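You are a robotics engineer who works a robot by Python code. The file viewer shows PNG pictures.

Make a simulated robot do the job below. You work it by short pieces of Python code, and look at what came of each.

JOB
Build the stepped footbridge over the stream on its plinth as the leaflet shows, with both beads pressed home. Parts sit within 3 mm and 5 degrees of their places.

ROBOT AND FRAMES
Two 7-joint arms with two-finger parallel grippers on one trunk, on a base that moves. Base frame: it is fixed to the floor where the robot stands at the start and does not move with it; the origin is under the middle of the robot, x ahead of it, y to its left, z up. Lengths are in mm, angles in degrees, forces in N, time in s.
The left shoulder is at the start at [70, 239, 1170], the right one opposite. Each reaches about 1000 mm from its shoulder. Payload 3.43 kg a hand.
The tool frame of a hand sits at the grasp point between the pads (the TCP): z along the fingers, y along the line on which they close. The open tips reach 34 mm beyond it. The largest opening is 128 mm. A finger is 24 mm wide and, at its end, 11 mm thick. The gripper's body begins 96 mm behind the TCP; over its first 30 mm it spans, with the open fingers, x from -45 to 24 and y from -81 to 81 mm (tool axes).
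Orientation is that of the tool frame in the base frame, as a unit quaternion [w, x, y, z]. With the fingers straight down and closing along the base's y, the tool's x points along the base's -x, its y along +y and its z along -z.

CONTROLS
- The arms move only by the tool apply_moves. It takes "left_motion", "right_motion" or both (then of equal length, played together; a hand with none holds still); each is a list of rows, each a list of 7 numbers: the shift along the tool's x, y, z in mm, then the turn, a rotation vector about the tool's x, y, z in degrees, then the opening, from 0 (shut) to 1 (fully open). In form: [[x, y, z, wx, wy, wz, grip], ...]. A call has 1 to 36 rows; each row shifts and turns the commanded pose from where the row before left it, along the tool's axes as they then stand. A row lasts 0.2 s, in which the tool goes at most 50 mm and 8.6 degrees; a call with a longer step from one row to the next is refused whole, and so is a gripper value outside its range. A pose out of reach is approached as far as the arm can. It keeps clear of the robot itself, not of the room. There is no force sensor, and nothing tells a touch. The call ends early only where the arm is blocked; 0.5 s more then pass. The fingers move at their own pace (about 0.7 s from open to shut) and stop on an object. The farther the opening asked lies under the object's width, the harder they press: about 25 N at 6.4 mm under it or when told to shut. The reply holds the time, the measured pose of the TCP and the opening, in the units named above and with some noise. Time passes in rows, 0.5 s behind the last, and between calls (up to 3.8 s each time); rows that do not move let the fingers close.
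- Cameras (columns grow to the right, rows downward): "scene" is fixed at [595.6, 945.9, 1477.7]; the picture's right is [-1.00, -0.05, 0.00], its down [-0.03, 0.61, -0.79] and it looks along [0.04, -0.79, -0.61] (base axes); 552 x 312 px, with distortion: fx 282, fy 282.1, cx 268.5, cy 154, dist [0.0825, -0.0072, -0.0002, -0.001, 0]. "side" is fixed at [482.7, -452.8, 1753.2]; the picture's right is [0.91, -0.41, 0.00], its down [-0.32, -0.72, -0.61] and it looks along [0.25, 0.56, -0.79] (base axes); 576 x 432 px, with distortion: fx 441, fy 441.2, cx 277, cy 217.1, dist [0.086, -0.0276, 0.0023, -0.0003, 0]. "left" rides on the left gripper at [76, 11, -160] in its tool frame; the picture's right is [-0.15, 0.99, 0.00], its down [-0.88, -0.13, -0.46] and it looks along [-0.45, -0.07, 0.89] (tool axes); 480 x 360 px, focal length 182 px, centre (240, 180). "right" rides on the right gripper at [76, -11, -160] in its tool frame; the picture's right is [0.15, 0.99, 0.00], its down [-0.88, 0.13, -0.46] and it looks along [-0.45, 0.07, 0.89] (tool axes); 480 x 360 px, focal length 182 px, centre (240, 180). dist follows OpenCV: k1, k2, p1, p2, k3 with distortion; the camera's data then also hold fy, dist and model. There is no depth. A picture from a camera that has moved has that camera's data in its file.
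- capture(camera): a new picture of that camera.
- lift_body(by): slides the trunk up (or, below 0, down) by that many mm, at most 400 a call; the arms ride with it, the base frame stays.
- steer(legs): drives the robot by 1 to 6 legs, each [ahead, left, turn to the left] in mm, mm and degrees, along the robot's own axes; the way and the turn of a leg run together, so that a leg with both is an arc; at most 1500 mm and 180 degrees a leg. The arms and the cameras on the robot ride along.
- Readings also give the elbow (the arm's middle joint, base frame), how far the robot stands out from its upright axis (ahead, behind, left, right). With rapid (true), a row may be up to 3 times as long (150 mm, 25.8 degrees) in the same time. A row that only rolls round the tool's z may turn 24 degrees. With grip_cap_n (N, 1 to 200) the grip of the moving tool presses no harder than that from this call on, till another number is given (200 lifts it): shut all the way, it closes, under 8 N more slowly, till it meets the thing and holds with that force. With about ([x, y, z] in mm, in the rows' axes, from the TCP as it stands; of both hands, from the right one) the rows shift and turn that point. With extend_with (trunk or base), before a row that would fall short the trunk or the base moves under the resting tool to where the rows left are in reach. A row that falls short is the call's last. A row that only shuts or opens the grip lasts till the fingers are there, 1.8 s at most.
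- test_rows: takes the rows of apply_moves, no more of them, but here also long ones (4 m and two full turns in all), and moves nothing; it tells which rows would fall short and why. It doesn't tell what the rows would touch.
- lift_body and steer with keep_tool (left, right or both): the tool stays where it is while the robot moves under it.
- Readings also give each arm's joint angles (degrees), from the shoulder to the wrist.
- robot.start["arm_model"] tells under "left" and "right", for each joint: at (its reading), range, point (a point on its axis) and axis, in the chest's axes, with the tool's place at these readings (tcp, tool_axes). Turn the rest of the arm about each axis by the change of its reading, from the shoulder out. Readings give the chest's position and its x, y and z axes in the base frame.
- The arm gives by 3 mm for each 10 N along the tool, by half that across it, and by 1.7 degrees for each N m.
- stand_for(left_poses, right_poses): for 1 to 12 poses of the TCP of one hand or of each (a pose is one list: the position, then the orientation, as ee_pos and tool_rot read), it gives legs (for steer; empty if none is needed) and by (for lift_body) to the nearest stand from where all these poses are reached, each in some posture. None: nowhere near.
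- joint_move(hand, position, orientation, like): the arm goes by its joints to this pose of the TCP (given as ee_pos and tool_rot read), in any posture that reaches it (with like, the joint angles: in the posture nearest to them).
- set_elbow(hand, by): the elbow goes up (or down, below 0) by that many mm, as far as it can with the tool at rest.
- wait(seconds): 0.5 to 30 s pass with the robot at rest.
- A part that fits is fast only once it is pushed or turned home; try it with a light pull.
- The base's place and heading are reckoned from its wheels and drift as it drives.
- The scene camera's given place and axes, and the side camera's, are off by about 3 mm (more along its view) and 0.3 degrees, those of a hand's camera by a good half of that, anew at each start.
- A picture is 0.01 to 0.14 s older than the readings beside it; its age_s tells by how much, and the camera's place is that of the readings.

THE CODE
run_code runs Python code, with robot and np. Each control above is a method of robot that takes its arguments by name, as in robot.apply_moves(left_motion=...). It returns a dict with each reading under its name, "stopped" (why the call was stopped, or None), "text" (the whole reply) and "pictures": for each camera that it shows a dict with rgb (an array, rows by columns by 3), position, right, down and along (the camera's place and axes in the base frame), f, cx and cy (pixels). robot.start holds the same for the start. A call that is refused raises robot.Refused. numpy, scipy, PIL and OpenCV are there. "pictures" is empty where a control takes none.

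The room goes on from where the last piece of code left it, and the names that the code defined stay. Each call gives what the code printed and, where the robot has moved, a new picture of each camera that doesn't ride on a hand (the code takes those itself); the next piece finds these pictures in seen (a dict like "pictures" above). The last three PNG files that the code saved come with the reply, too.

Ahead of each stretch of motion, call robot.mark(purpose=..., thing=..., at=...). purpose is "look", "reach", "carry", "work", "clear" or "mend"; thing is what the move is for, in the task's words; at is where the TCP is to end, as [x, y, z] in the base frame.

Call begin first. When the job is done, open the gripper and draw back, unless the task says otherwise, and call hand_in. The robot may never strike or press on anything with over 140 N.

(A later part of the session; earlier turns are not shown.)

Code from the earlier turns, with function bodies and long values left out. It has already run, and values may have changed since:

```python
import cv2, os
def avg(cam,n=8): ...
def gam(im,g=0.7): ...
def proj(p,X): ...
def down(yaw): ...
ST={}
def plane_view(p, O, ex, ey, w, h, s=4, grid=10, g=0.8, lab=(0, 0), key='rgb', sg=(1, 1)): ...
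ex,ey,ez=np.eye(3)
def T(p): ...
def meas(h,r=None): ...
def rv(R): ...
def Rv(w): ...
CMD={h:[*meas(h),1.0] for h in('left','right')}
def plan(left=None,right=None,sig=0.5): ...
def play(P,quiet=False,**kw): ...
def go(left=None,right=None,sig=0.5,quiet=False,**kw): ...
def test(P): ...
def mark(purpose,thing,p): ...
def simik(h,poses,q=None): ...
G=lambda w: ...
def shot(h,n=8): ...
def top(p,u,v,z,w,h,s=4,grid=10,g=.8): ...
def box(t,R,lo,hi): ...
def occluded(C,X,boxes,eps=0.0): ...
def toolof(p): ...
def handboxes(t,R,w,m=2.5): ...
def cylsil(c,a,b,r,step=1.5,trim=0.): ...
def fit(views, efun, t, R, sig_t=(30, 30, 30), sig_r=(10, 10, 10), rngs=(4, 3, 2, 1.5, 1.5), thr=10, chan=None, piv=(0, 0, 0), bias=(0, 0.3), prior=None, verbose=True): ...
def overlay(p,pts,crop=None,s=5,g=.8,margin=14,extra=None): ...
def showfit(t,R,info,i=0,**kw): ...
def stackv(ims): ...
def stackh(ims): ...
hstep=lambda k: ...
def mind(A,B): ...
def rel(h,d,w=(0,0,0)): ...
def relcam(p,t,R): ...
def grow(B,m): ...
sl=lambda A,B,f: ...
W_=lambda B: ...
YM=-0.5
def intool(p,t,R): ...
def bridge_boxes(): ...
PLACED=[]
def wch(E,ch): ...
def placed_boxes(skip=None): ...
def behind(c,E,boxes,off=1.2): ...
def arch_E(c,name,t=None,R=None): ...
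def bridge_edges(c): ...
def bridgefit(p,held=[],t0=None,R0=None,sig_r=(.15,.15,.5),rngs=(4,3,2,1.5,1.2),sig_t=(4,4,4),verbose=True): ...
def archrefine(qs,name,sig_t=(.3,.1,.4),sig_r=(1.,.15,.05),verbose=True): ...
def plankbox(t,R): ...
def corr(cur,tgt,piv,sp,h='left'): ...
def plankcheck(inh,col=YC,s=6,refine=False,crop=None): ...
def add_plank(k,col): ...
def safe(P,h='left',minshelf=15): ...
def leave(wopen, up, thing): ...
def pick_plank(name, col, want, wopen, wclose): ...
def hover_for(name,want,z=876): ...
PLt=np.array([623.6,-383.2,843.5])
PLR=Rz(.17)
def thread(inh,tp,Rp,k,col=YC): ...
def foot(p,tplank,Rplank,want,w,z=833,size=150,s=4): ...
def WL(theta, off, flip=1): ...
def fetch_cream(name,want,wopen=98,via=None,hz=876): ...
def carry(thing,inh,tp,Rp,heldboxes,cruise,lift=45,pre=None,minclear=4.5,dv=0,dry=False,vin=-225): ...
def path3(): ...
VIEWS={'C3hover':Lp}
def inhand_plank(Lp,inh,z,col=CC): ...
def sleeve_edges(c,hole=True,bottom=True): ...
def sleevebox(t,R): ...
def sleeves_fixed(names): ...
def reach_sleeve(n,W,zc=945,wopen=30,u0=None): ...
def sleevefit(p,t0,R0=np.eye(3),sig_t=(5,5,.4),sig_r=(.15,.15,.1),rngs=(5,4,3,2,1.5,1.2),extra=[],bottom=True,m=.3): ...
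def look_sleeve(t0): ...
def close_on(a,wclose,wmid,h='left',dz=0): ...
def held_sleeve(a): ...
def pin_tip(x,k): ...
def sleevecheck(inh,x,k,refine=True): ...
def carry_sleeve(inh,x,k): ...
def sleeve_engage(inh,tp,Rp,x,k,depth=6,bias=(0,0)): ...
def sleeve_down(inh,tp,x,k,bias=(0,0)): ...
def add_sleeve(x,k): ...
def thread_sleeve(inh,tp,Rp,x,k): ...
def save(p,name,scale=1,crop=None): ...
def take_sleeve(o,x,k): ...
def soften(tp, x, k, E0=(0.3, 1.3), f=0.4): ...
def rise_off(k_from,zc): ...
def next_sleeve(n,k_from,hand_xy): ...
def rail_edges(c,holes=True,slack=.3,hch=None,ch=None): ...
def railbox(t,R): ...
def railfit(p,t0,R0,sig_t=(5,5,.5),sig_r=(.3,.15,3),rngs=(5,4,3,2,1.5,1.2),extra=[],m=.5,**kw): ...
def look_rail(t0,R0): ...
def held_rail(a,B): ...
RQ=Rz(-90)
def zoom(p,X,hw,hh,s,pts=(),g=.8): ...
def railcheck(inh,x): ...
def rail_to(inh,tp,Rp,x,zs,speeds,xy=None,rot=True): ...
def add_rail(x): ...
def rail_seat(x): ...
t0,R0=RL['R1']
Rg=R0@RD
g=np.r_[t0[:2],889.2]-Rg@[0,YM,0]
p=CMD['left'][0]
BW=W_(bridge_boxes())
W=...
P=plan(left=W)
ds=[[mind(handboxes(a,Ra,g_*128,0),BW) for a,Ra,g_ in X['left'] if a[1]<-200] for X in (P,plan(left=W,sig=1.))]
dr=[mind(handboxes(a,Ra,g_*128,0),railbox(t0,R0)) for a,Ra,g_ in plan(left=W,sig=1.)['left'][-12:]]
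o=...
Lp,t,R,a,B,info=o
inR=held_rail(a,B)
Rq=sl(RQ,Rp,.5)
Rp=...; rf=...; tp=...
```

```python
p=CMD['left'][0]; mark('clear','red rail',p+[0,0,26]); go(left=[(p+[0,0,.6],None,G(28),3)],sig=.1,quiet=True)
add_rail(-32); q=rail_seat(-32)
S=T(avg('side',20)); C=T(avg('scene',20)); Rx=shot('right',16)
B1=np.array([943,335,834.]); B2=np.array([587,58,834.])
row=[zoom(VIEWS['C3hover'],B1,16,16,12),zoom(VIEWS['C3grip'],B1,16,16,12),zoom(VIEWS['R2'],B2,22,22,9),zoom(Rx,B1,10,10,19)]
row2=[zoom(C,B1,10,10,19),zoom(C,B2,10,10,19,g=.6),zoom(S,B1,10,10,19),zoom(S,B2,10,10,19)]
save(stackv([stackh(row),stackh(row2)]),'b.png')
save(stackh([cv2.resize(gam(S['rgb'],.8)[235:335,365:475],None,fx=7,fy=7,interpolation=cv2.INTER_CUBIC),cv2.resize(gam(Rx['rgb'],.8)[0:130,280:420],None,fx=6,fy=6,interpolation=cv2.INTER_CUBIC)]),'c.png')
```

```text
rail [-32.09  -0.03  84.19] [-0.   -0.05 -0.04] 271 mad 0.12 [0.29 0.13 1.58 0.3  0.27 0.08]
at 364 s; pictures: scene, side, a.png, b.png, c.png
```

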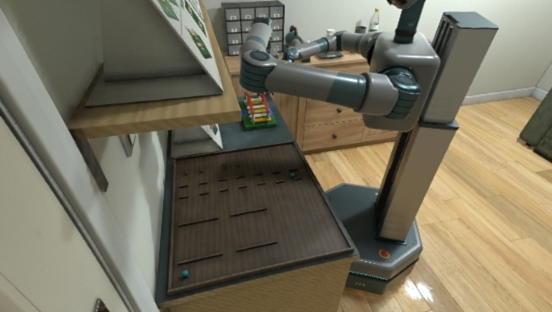

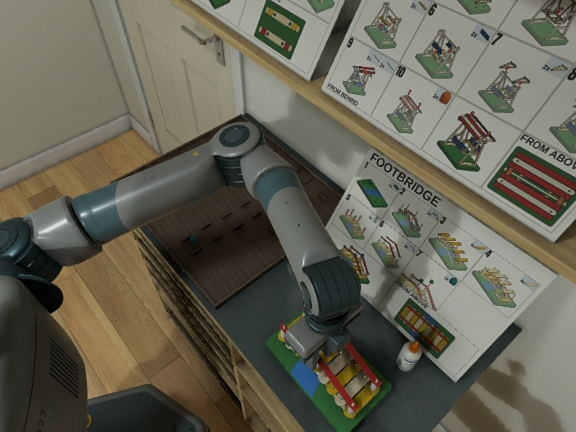

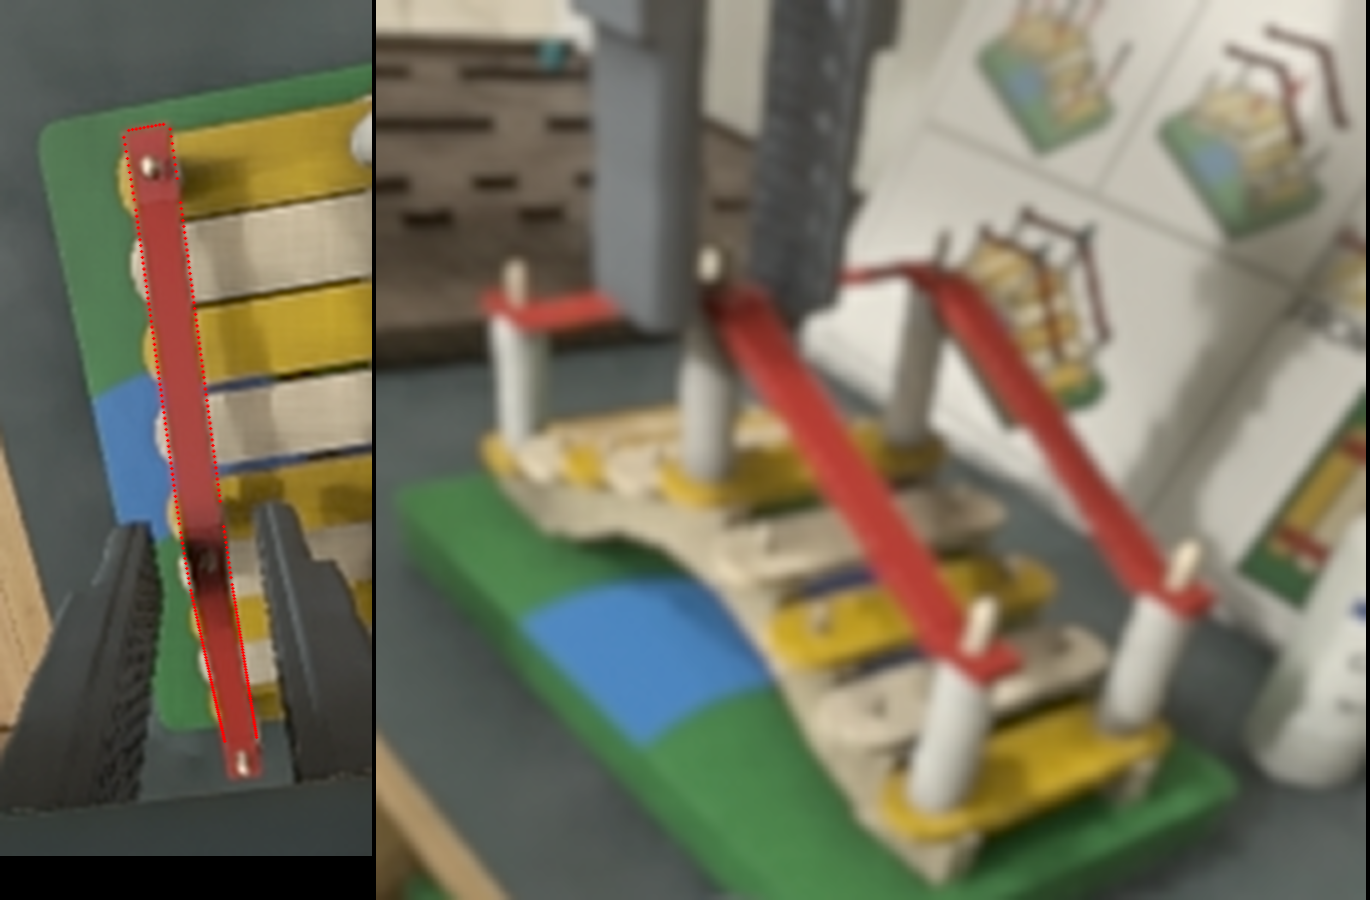

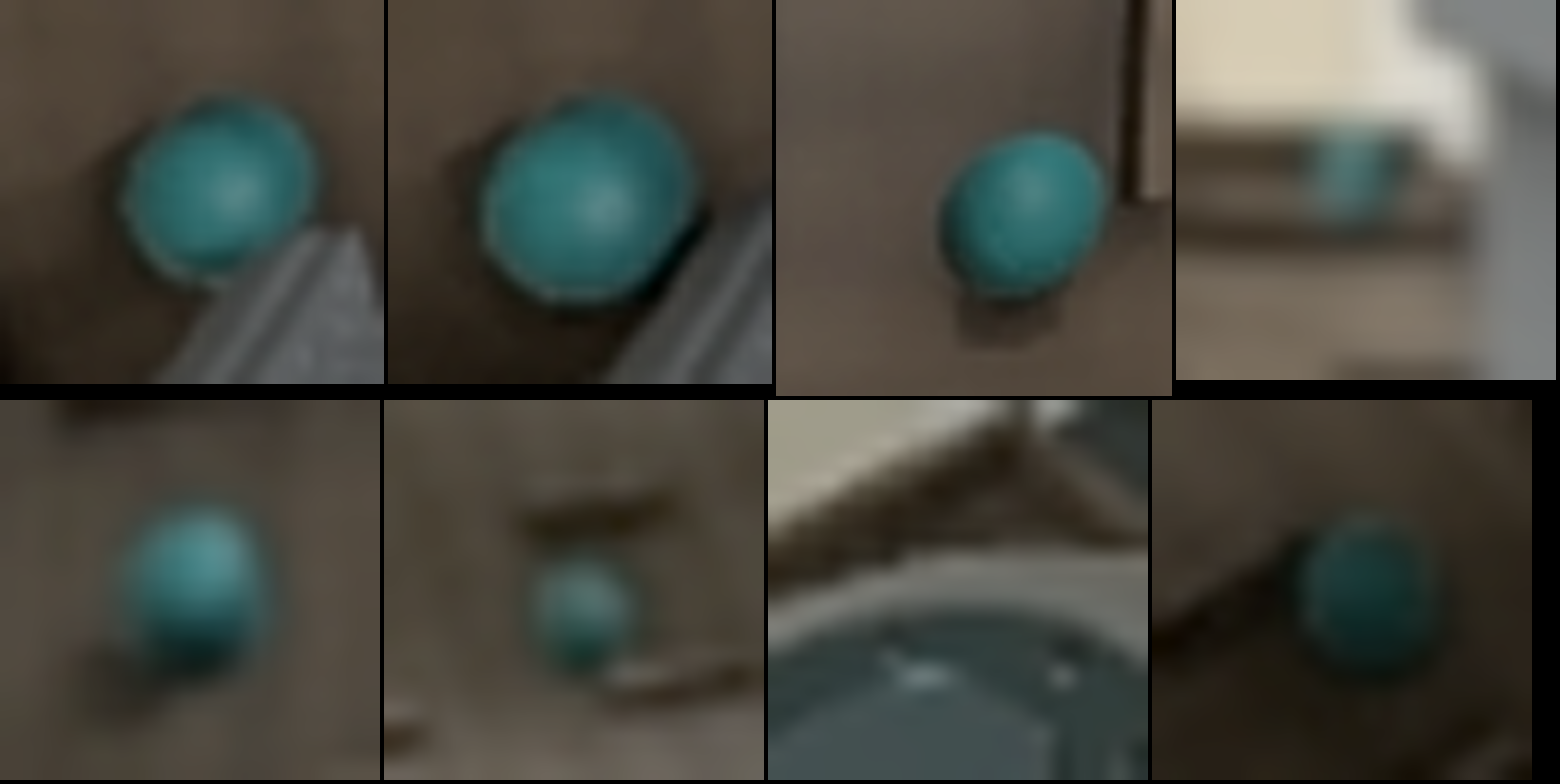

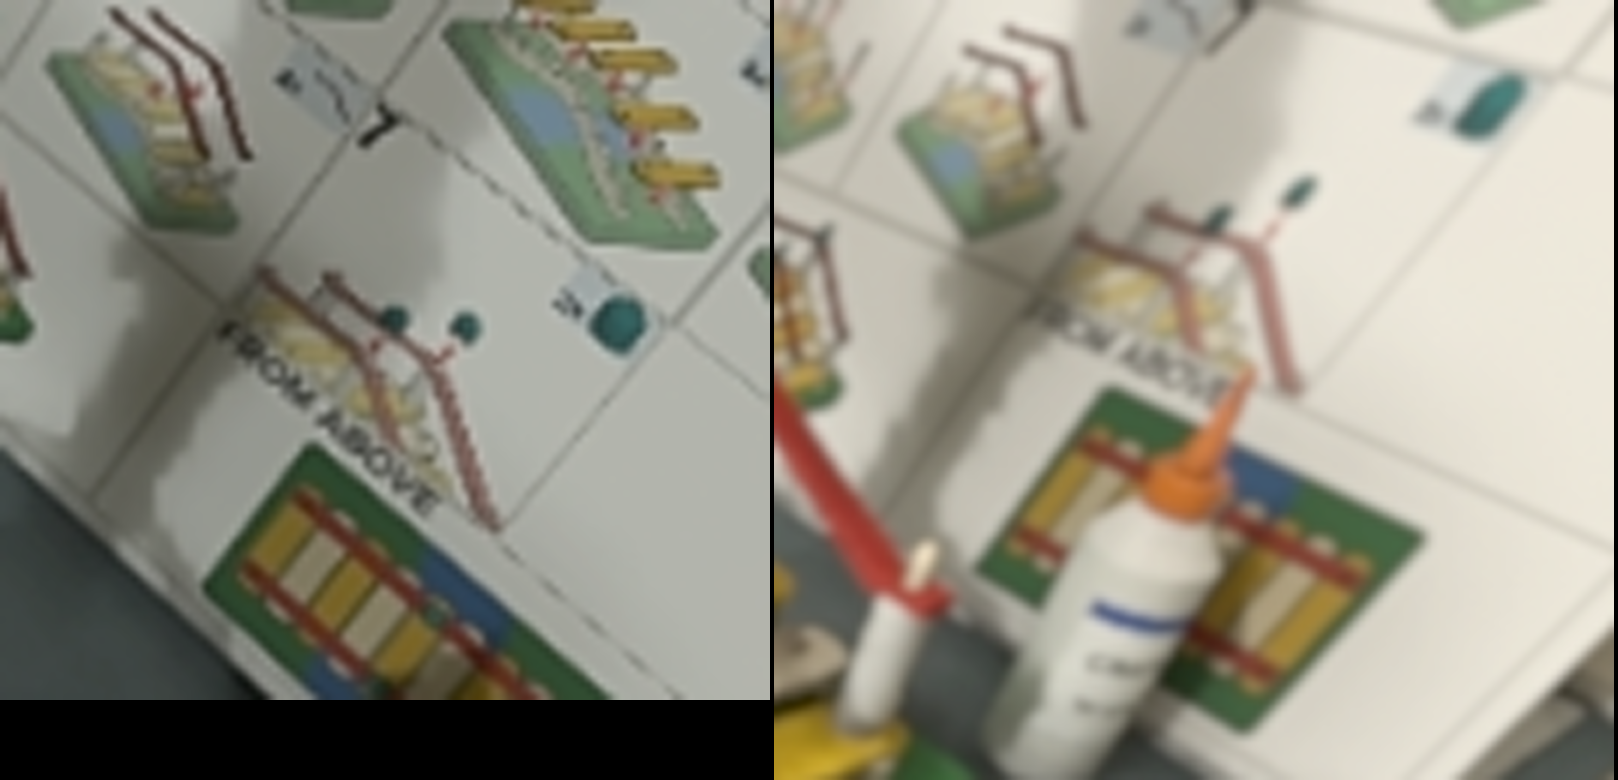

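```python
from scipy.spatial import ConvexHull
BD={'R':8.,'H':16.,'hd':8.,'rb':8.,'z1':2.}
BC=(-.8,.4,.45)
def bead_prof():
    R_,H,hd,rb,z1=[BD[k] for k in('R','H','hd','rb','z1')]
    a=np.radians(np.linspace(0,88,12)); return np.r_[[[rb,0],[R_,min(z1,H-hd-.01)]],np.c_[R_*np.cos(a),H-hd+hd*np.sin(a)]]
def bead_edges(c,n=64):
    pr=bead_prof(); a=np.linspace(0,2*np.pi,60,endpoint=False)
    X=np.concatenate([np.c_[r*np.cos(a),r*np.sin(a),np.full(60,z)] for r,z in pr])
    o=np.array([0,0,BD['H']/2]); d=o-c; d/=np.linalg.norm(d); e1=np.cross(d,[0.01,0.02,1.]); e1/=np.linalg.norm(e1); e2=np.cross(d,e1)
    dep=(X-c)@d; Y=np.c_[(X-c)@e1,(X-c)@e2]/dep[:,None]; h=ConvexHull(Y).vertices; h=np.r_[h,h[0]]
    s=np.r_[0,np.cumsum(np.linalg.norm(np.diff(Y[h],axis=0),axis=1))]; ss=np.linspace(0,s[-1],n,endpoint=False)
    f=lambda s_,A: np.stack([np.interp(s_%s[-1],s,A[h][:,i]) for i in range(A.shape[1])],1)
    tg=f(ss+s[-1]/100,Y)-f(ss-s[-1]/100,Y); tg/=np.linalg.norm(tg,axis=1)[:,None]
    return np.c_[f(ss,X),tg[:,:1]*e1+tg[:,1:]*e2,tg[:,1:]*e1-tg[:,:1]*e2]
def beadfit(p,t0,R0=np.eye(3),sig_t=(5,5,.3),rngs=(4,3,2,1.5,1.2),m=1.,extra=[],bias=(.0,.05),thr=5):
    occ=(handboxes(*toolof(p),p['w'],m) if 'hand' in p else [])+extra
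    return fit([(p,occ)],bead_edges,t0,R0,sig_t=sig_t,sig_r=(.05,.05,.05),chan=BC,rngs=rngs,bias=bias,thr=thr,verbose=False)
VB=[(VIEWS['C3hover'],[941.7,335,826.5]),(VIEWS['C3grip'],[943,335.5,826.5]),(VIEWS['R2'],[586,61,826.5]),(C,[944,334,826.5]),(C,[587,58,826.5]),(S,[587,58,826.5])]
res=[]
for R_ in (7.5,8,8.5):
  for H in (14,16,18):
    for rb in (R_,R_-2):
      BD.update(R=R_,H=H,hd=R_,rb=rb,z1=3); m=[]
      for p_,t0 in VB:
        t,R,info=beadfit(p_,np.array(t0,float),rngs=(3,2,2)); m.append(info['mad'] if info['n']>30 else 9)
      res.append((np.mean(m),R_,H,rb,np.round(m,2)))
for r_ in sorted(res,key=lambda x:x[0])[:10]: print(r_)
```

```text
(np.float64(0.17700935218883862), 7.5, 16, 7.5, array([0.2 , 0.32, 0.11, 0.06, 0.28, 0.1 ]))
(np.float64(0.184988701838286), 7.5, 18, 5.5, array([0.25, 0.31, 0.06, 0.04, 0.37, 0.08]))
(np.float64(0.19202516545194667), 7.5, 18, 7.5, array([0.15, 0.2 , 0.11, 0.08, 0.43, 0.18]))
(np.float64(0.1958228007586956), 8, 14, 8, array([0.31, 0.24, 0.21, 0.11, 0.19, 0.11]))
(np.float64(0.20755110411012834), 8, 16, 8, array([0.16, 0.13, 0.3 , 0.15, 0.35, 0.16]))
(np.float64(0.2267478922789911), 7.5, 14, 7.5, array([0.33, 0.53, 0.12, 0.07, 0.16, 0.14]))
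(np.float64(0.22736217780037207), 8, 16, 6, array([0.35, 0.3 , 0.18, 0.12, 0.29, 0.13]))
(np.float64(0.23539690460173754), 8, 18, 6, array([0.19, 0.18, 0.32, 0.14, 0.45, 0.13]))
(np.float64(0.254157843162202), 7.5, 16, 5.5, array([0.36, 0.56, 0.12, 0.07, 0.22, 0.2 ]))
(np.float64(0.2558104395705952), 7.5, 14, 5.5, array([0.41, 0.39, 0.22, 0.13, 0.11, 0.28]))
at 364 s; pictures: none, as the robot has not moved
```

```python
S=T(avg('side',30))
def zc(im,c,h,s,ang=0):
    M=cv2.getRotationMatrix2D((float(c[0]),float(c[1])),ang,s); M[:,2]+=np.array([h*s,h*s])-np.array(c,float)
    return cv2.warpAffine(im,M,(2*h*s,2*h*s),flags=cv2.INTER_LANCZOS4)
row=[zc(gam(S['rgb'],.7),(453.2,281),10,20,38),zc(gam(S['rgb'],.7),(442,97),12,16,25)]
BD.update(R=7.75,H=16,hd=7.75,rb=7.75,z1=3); ims=[]
for p_,t0 in VB:
    t,R,info=beadfit(p_,np.array(t0,float),rngs=(3,2,2),bias=(0,.2)); print(t,info['n'],'%.2f b %.2f'%(info['mad'],info['bias'])); ims.append(showfit(t,R,info,s=int(270/(16+np.ptp(proj(p_,info['M'][0][1]+t),axis=0).max())),margin=8))
save(stackv([stackh(row),stackh(ims)]),'a.png')
```

```text
[941.9  334.51 826.5 ] 53 0.17 b -0.06
[943.44 335.12 826.5 ] 64 0.17 b 0.03
[588.78  63.   826.5 ] 53 0.09 b -0.07
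[944.08 332.79 826.5 ] 49 0.08 b -0.05
[588.78  55.74 826.51] 64 0.26 b -0.06
[589.99  59.94 826.51] 64 0.11 b -0.02
at 364 s; pictures: a.png
```

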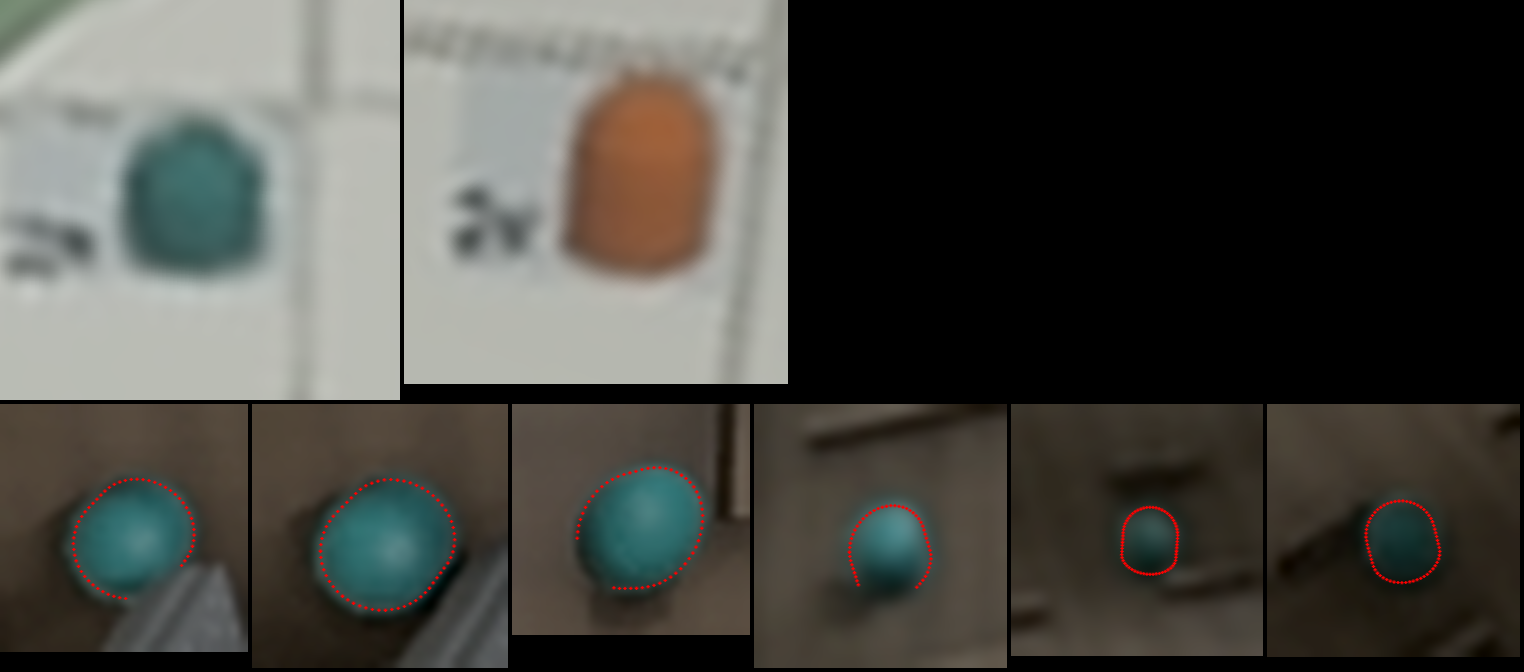

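```python
Rx=shot('right',30)
def side_edges(c):
    E=[bridge_edges(c)]
    for x in(-32,32):
        for k in(-4,0,4):
            b=np.array([x,24.*k,hstep(k)+4.]); e=cylsil(c,b+[0,0,2],b+[0,0,30],6.5,1.2)
            others=[bb for o_ in PLACED if o_['name']!='sleeve%d_%d'%(x,k) for bb in o_['boxes']]
            E.append(wch(e[~occluded(c,e[:,:3],grow(others,1.5))],(.2,.3,.9)))
    return np.concatenate(E)
lh=handboxes(*meas('left'),ST['left_width'],4)
tR,RR,iR=fit([(Rx,handboxes(*toolof(Rx),Rx['w'])+lh)],side_edges,PLt,PLR,sig_t=(4,4,4),sig_r=(.5,.5,.5),rngs=(4,3,2,1.5,1.2),bias=(.05,.2),thr=4,verbose=False)
print(tR,rv(RR),iR['n'],iR['mad'],iR['bias'],iR['sd'][:6]); qR=relcam(Rx,tR,RR); print(qR['position'])
def elev(q,x,k,zc,w=36,h=44,s=11,key=None):
    o=np.array([x,24.*k,zc]); d=o-q['position']; d[2]=0; d/=np.linalg.norm(d)
    return plane_view(q,o,np.cross(d,ez),ez,w,h,s,5,.9,lab=(0,zc))
save(stackv([showfit(tR,RR,iR,s=5,margin=6),stackh([elev(qR,-32,-4,50),elev(qR,32,-4,50),elev(qR,-32,4,50),elev(qR,32,0,82)])]),'a.png')
save(stackh([top(VIEWS['R2'],590,60,834.5,70,80,9,5),top(VIEWS['C3grip'],943,335,834.5,90,80,9,5)]),'b.png')
```

```text
[ 622.02 -383.31  847.6 ] [-0.05 -0.21  0.72] 394 0.13888550165346908 0.08764877842822912 [0.44 0.44 0.32 0.1  0.23 0.13]
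[-197.69 -231.09  165.22]
at 364 s; pictures: a.png, b.png
```

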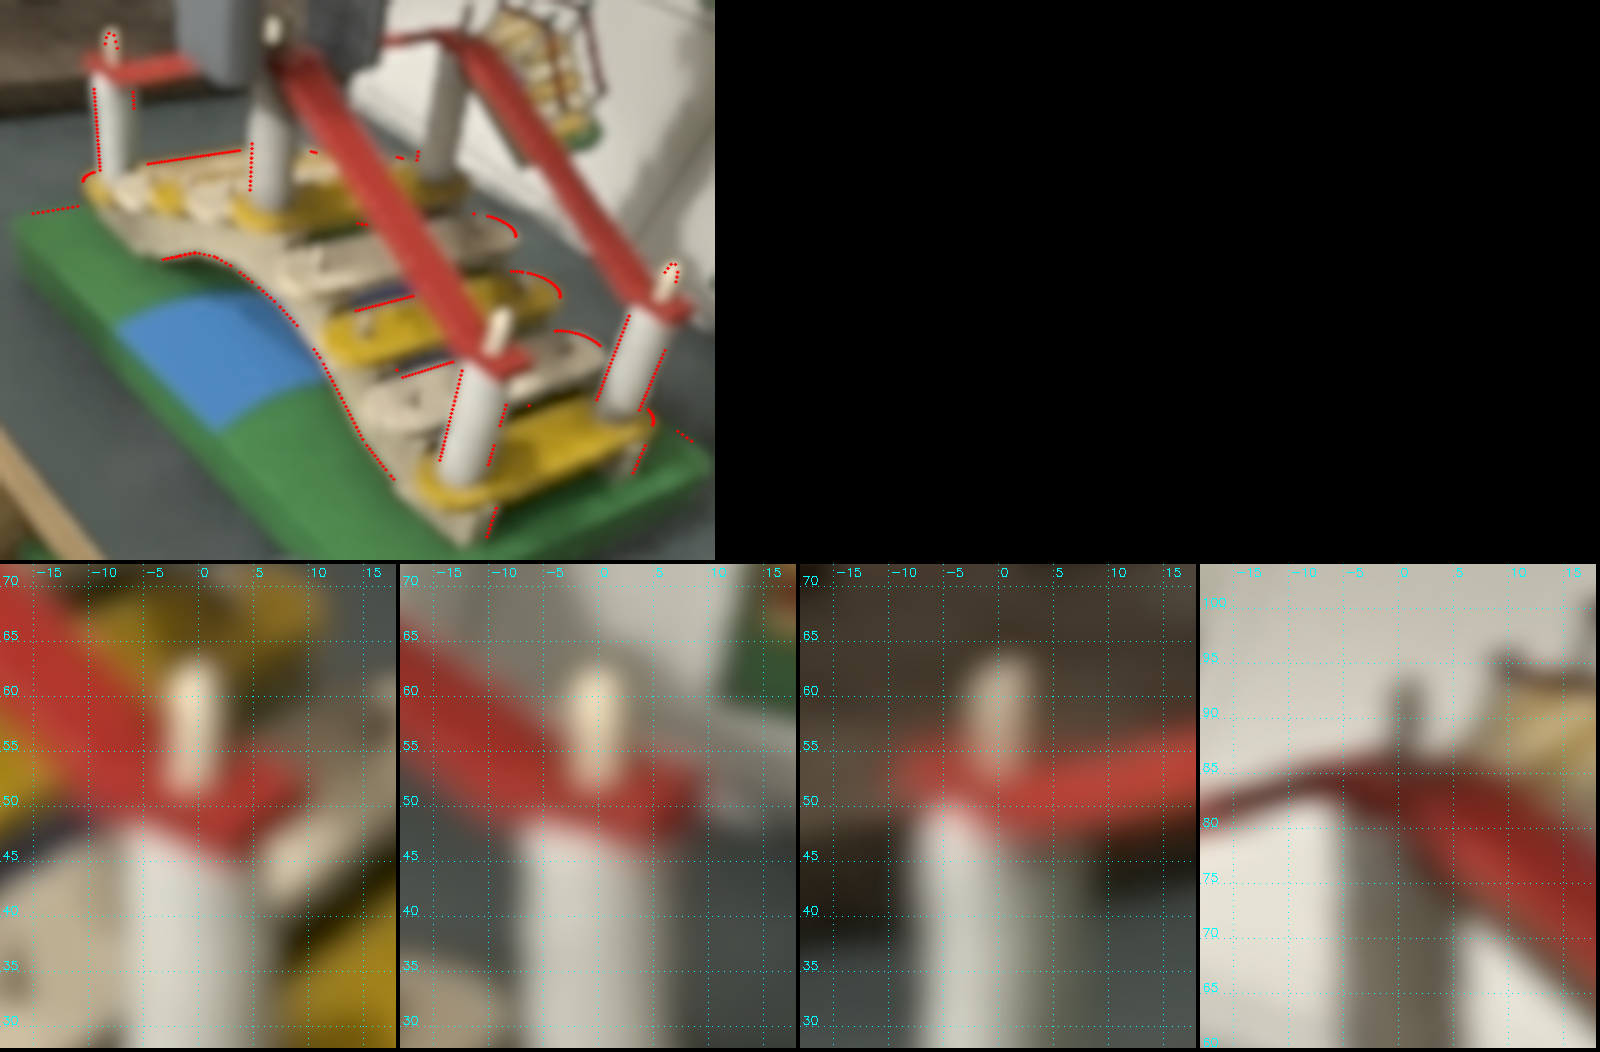

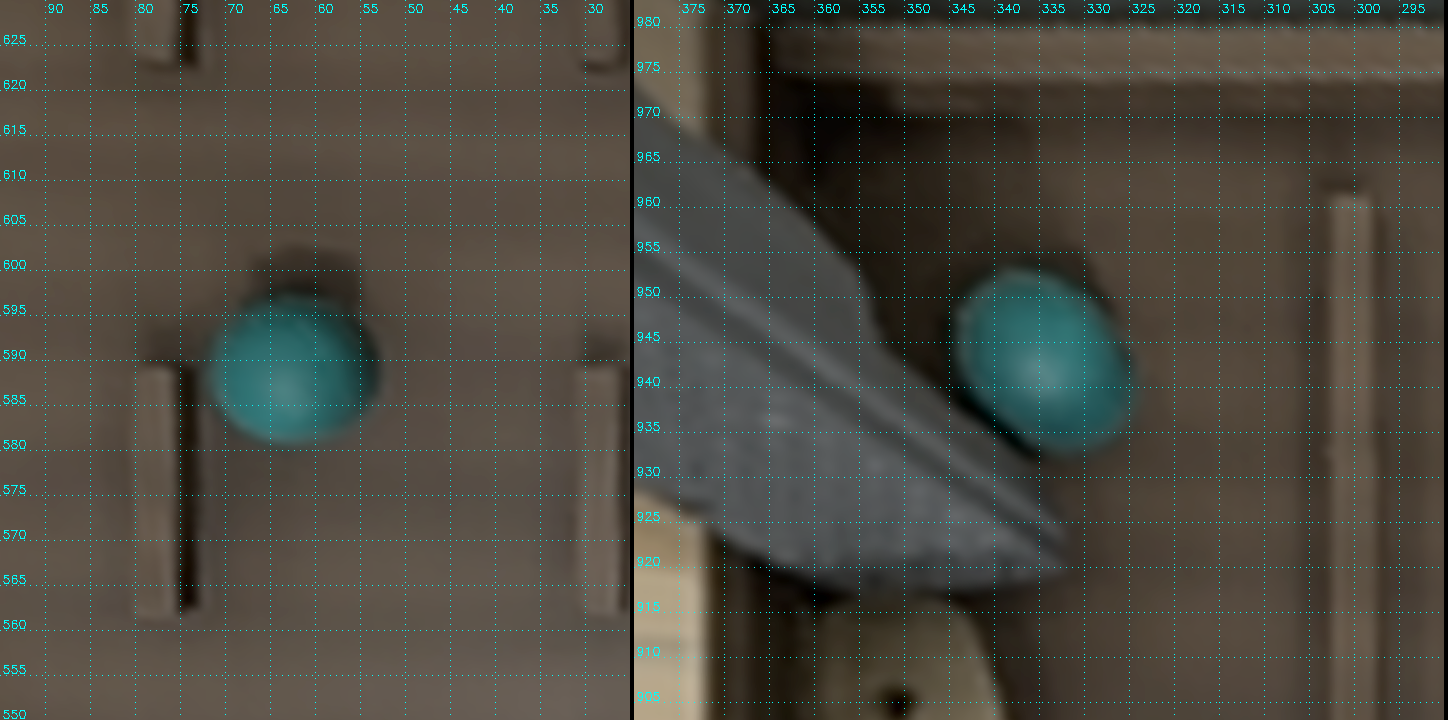

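```python
for o_ in PLACED:
    if o_['name'].startswith('rail'): o_['t'][2]=85.; o_['boxes']=railbox(o_['t'],RQ)
BD.update(R=7.8,H=16.3,hd=7.8,rb=7.8,z1=3)
def beadbox(t,R): return [box(t,R,(-8,-8,0),(8,8,16.5))]
b2=np.array([588.8,62.3,826.5]); Rg=down(-90); wantB=np.array([3.5,YM,35.])
g=b2-Rg@wantB+[-.5,0,0]; gh=np.r_[g[:2],874.]
p=CMD['left'][0]
W=[(p+[0,0,6],None,None,10),(p+[0,0,20],None,None,18),(p+[0,30,27],None,None,30),((p[0]+4,-255,972),None,None),(gh+[4,-40,34],Rg,G(30)),(gh+[0,-3,14],None,None,24),(gh,None,None,10)]
P=plan(left=W); BW=W_(bridge_boxes())
ds=[[mind(handboxes(a,Ra,g_*128,0),BW) for a,Ra,g_ in X['left'] if a[1]<-200] for X in (P,plan(left=W,sig=1.))]; print(np.round(ds[0],1),np.round(ds[1],1))
Pt=plan(left=W+[(g-[0,0,2],None,None,6)]); o_=simik('left',Pt['left']); print(o_[-1][0].round(1),max(x[0][3] for x in o_)); print(test(Pt))
def look_bead(t0):
    Lp=shot('left',14); t,R,info=beadfit(Lp,t0,bias=(0,.2)); a,B=intool(Lp,t,R)
    print('bead',t,'in tool',a,'n',info['n'],'mad %.2f b %.2f'%(info['mad'],info['bias']),info['sd'][:3]); save(stackh([showfit(t,R,info,s=10,margin=24),top(Lp,t[0],t[1],834.5,70,70,9,5)]),'a.png'); return Lp,t,a,B,info
if min(ds[0])>4 and safe(Pt):
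    mark('reach','teal bead',g); play(P); o=look_bead(b2)
```

```text
[ 7.2  9.3 14.2 28.2 38.3 38.8 63.4] [ 7.2  7.2  8.8 12.4 24.4 35.5 34.8 52. ]
[ 90.6  81.8 -87.7 142.2  92.5 -91.6  -3.5] 142.2277685196927
every row is in reach
left t 369.1 n 17 cmd [588.8  58.8 874. ] meas-cmd [ 1.12 -1.05  1.4 ] rot [0.11 0.23 0.12] w 29.7 elbow [ 538.  394. 1088.] q [90.1, 81.5, -84.2, 142.4, 94.8, -93.6, -2.7] chest z 1085.4
bead [589.27  62.98 826.5 ] in tool [ 4.01 -0.42 50.02] n 37 mad 0.09 b 0.01 [1.03 1.36 0.3 ]
at 369 s; pictures: scene, side, a.png
```

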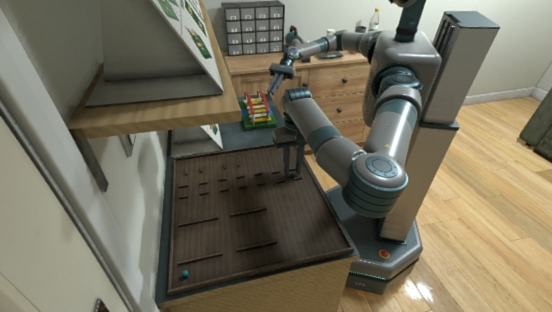

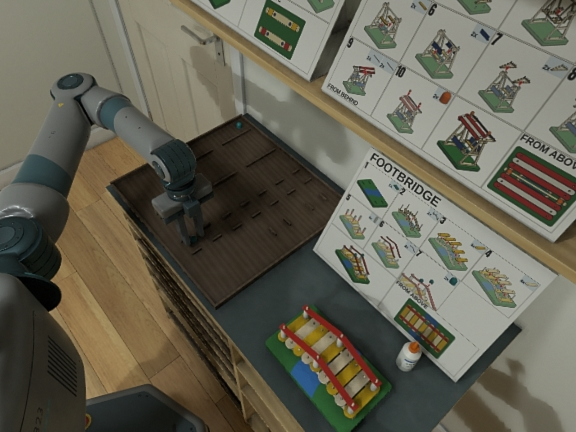

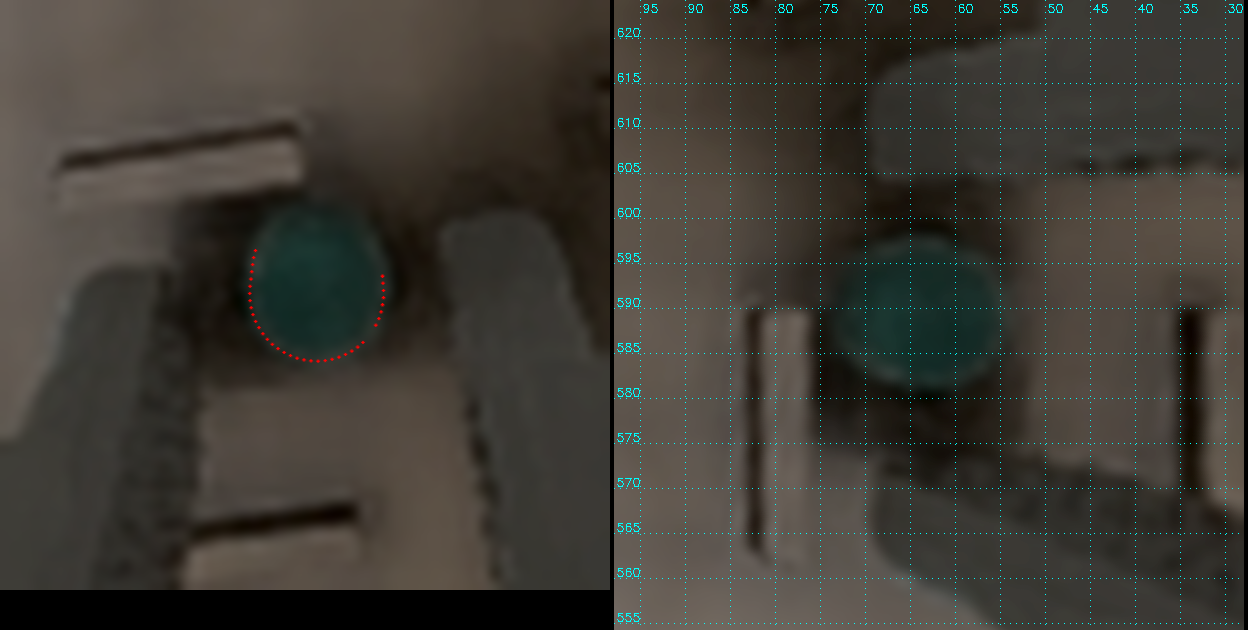

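```python
Lp,t,a,B,info=o
t,R,info=beadfit(Lp,t,bias=(0,.2),thr=2); a,_=intool(Lp,t,R); print(a,info['n'],info['mad'],info['bias'])
p2,_=rel('left',(0,a[1]-YM,14.2)); go(left=[(p2+[0,0,5],None,G(26),6),(p2,None,None,3.5)],sig=.3)
def look_bead(t0,n=30,sig_t=(3,3,.2),m=1.):
    Lp=shot('left',n); t,R,info=beadfit(Lp,t0,bias=(0,.2),thr=2,sig_t=sig_t,m=m); a,B=intool(Lp,t,R)
    print('bead',t,'in tool',a,'n',info['n'],'mad %.2f b %.2f'%(info['mad'],info['bias']),info['sd'][:3],'tcp',toolof(Lp)[0],meas('left')[0])
    E=info['M'][0][1]+t
    save(stackh([zoom(Lp,t+[0,0,5],24,24,15,[(E,(255,0,0))],g=.55),zoom(Lp,t+[0,0,5],24,24,15,g=.55)]),'a.png'); return Lp,t,a,B,info
o=look_bead(t)
```

```text
[ 4.1  -0.36 50.02] 64 0.13159355749941354 0.012222762583472015
left t 370.3 n 5 cmd [588.94  58.8  859.8 ] meas-cmd [1.82 0.37 1.3 ] rot [0.11 0.23 0.12] w 26.7 elbow [ 536.  393. 1084.] q [88.2, 81.6, -85.2, 142.4, 92.4, -92.1, -2.9] chest z 1085.4
bead [588.81  63.82 826.5 ] in tool [ 3.84 -0.61 36.09] n 62 mad 0.12 b -0.00 [1.2  1.24 0.2 ] tcp [589.64  59.99 862.59] [590.75  59.17 861.1 ]
at 370 s; pictures: scene, side, a.png
```

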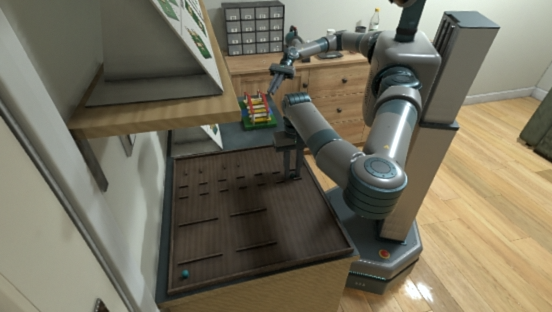

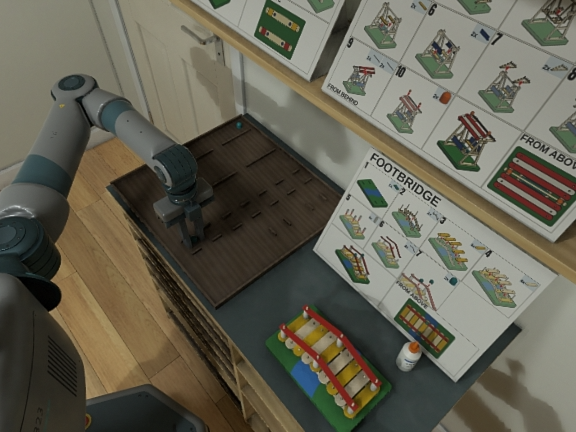

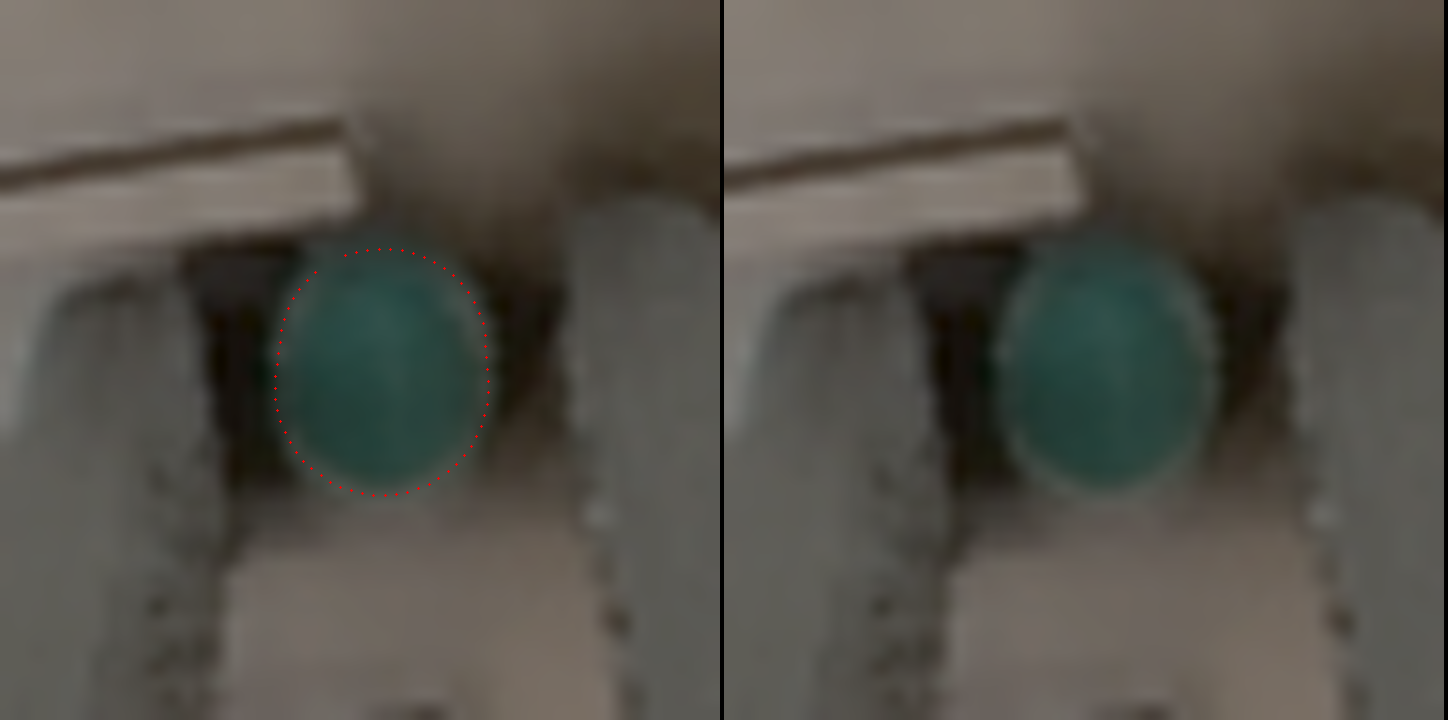

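```python
Lp,t,a,B,info=o
def along_ray(a,z): c=np.array([76,11,-160.]); return c+(a-c)*(z-c[2])/(a[2]-c[2])
a_open=along_ray(a,35.4); print(a_open)
close_on(a,8,22)
o2=look_bead(t,m=0); a_shut=along_ray(o2[2],35.4); print(a_shut)
```

```text
[ 4.1  -0.56 35.4 ]
closed t 370.9 w 14.8
bead [588.87  63.63 826.5 ] in tool [ 3.8  -0.4  36.27] n 38 mad 0.16 b -0.00 [2.01 1.55 0.2 ] tcp [589.52  59.83 862.77] [590.51  59.04 861.2 ]
[ 4.12 -0.35 35.4 ]
at 371 s; pictures: scene, side, a.png
```

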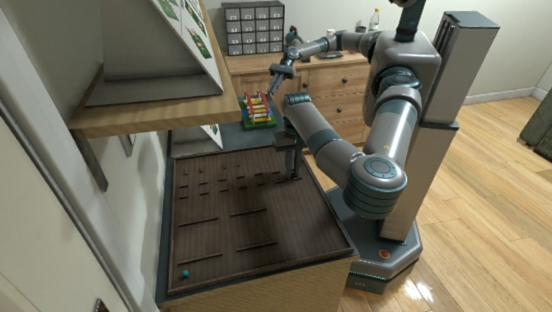

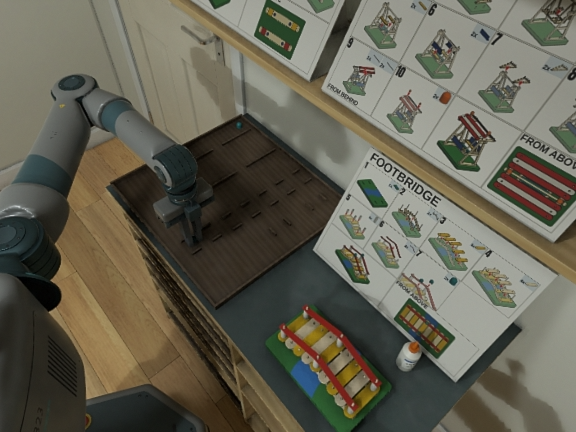

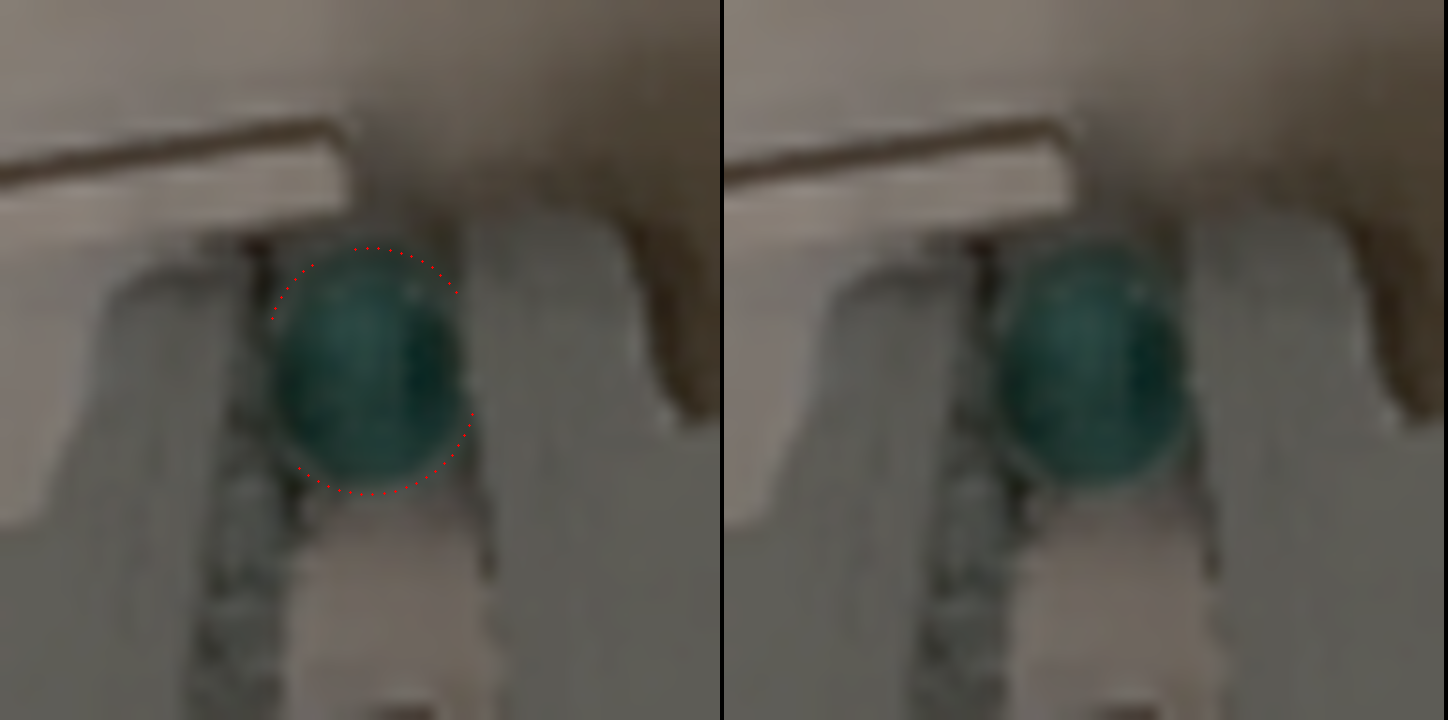

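```python
inB=(np.array([4.1,-.5,35.4]),o2[3])
def beadcheck(inh,x,tag=None):
    Lh=shot('left',20); tt,Rt=toolof(Lh); pw=(tt+Rt@inh[0],Rt@inh[1])
    q=bridgefit(Lh,grow(beadbox(*pw),2),verbose=False); tb_,Rb_,ib=q['info']
    tp,Rp=Rb_.T@(pw[0]-tb_),Rb_.T@pw[1]
    t,R,info=beadfit(Lh,pw[0],pw[1],sig_t=(1.5,.3,.1),rngs=(2,1.5,1.2),m=0,bias=(0,.1),thr=2)
    cp=PLR.T@(CMD['left'][0]+CMD['left'][1]@inh[0]-PLt); mp=PLR.T@(meas('left')[0]+meas('left')[1]@inh[0]-PLt)
    print('bridge',tb_,rv(Rb_),'n',ib['n'],'mad %.2f'%ib['mad'],'sdz %.2f'%ib['sd'][2]); print(' foot',tp,'tilt',rv(Rp)[:2],'| cmd',cp,'| read',mp,'| in hand',along_ray(intool(Lh,t,R)[0],inh[0][2])-inh[0],info['n'],'w',ST['left_width'])
    Rx=shot('right',24); qr=dict(qR); qr['rgb']=Rx['rgb']
    if tag: VIEWS[tag]=(Lh,q,qr,tp)
    E=bead_edges(Rp.T@(q['position']-tp))[:,:3]@Rp.T+tp
    save(stackh([overlay(Lh,[ib['M'][0][1]@Rb_.T+tb_],s=2),zoom(q,tp+[0,0,5],22,24,11,[(E[::2],(255,255,0))],g=.6),elev(qr,x,0,94,50,48,11)]),'a.png')
    return tp,Rp,q
if carry('teal bead',inB,(-32+.2,1.6,93.5+4),np.eye(3),beadbox,986,lift=40,minclear=3.4): tp,Rp,q=beadcheck(inB,-32,'b2hover')
```

```text
clearance [np.float64(4.0), np.float64(4.0)] rows 17
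left t 375.3 n 17 cmd [ 592.55 -385.8   976.4 ] meas-cmd [ 1.31 -0.09  3.4 ] rot [ 0.15  0.16 -0.11] w 14.8 elbow [ 673.  -59. 1174.] q [102.3, 14.2, -85.5, 96.0, 103.0, -95.9, 19.3] chest z 1081.9
bridge [ 625.36 -381.22  843.18] [-0.1  -0.02  0.13] n 524 mad 0.12 sdz 0.64
 foot [-31.71   0.1  101.47] tilt [0.14 0.06] | cmd [-31.8   1.6  97.5] | read [-30.58   1.6  100.92] | in hand [ 0.13 -0.14  0.  ] 27 w 14.8
at 375 s; pictures: scene, side, a.png
```

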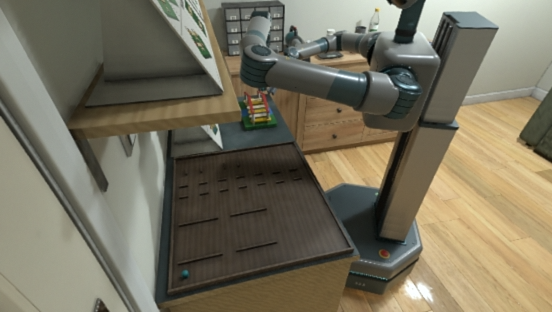

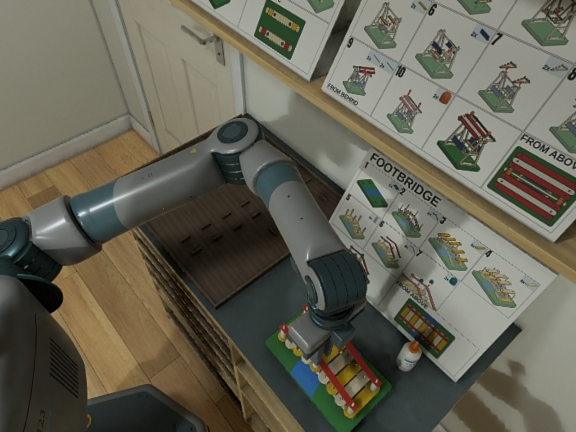

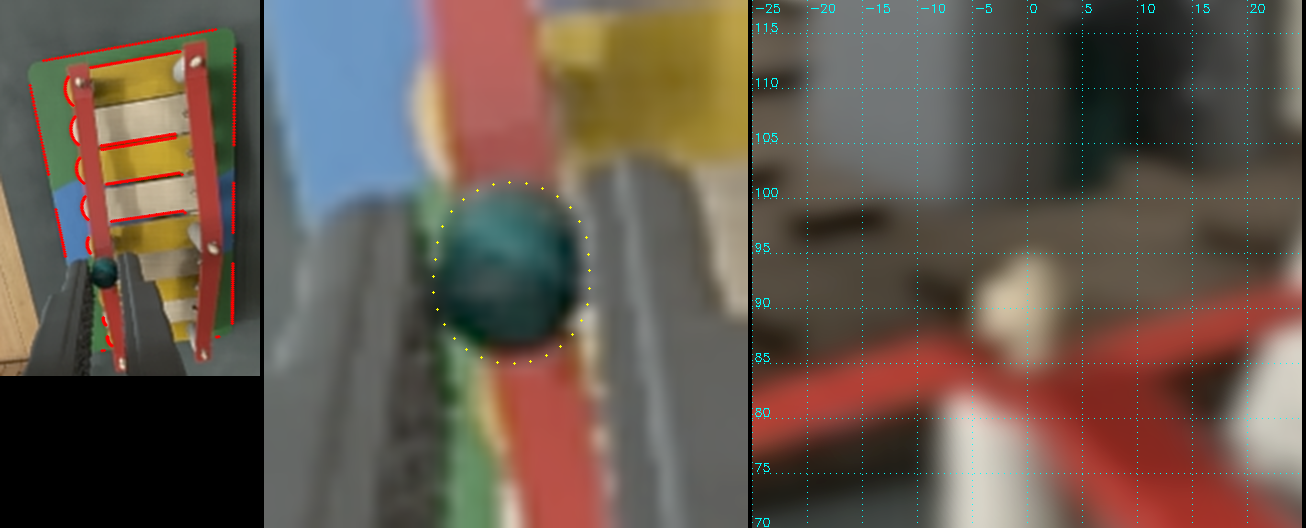

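```python
I3=np.eye(3)
def bead_to(inh,tp,xy,zs,speeds):
    go(left=[corr((tp,I3),(np.r_[xy,z],I3),inh[0],sp) for z,sp in zip(zs,speeds)],sig=.25,quiet=True)
bead_to(inB,tp,(-31.9,0),[96.5,88.7],[3,2]); tp,Rp,q=beadcheck(inB,-32,'b2eng')
```

```text
bridge [ 624.43 -381.15  841.54] [-0.09 -0.01  0.02] n 518 mad 0.13 sdz 0.60
 foot [-31.58  -0.09  89.42] tilt [0.13 0.15] | cmd [-31.99   1.5   84.73] | read [-30.88   2.    88.72] | in hand [ 0.1  -0.06 -0.  ] 28 w 14.8
at 377 s; pictures: scene, side, a.png
```

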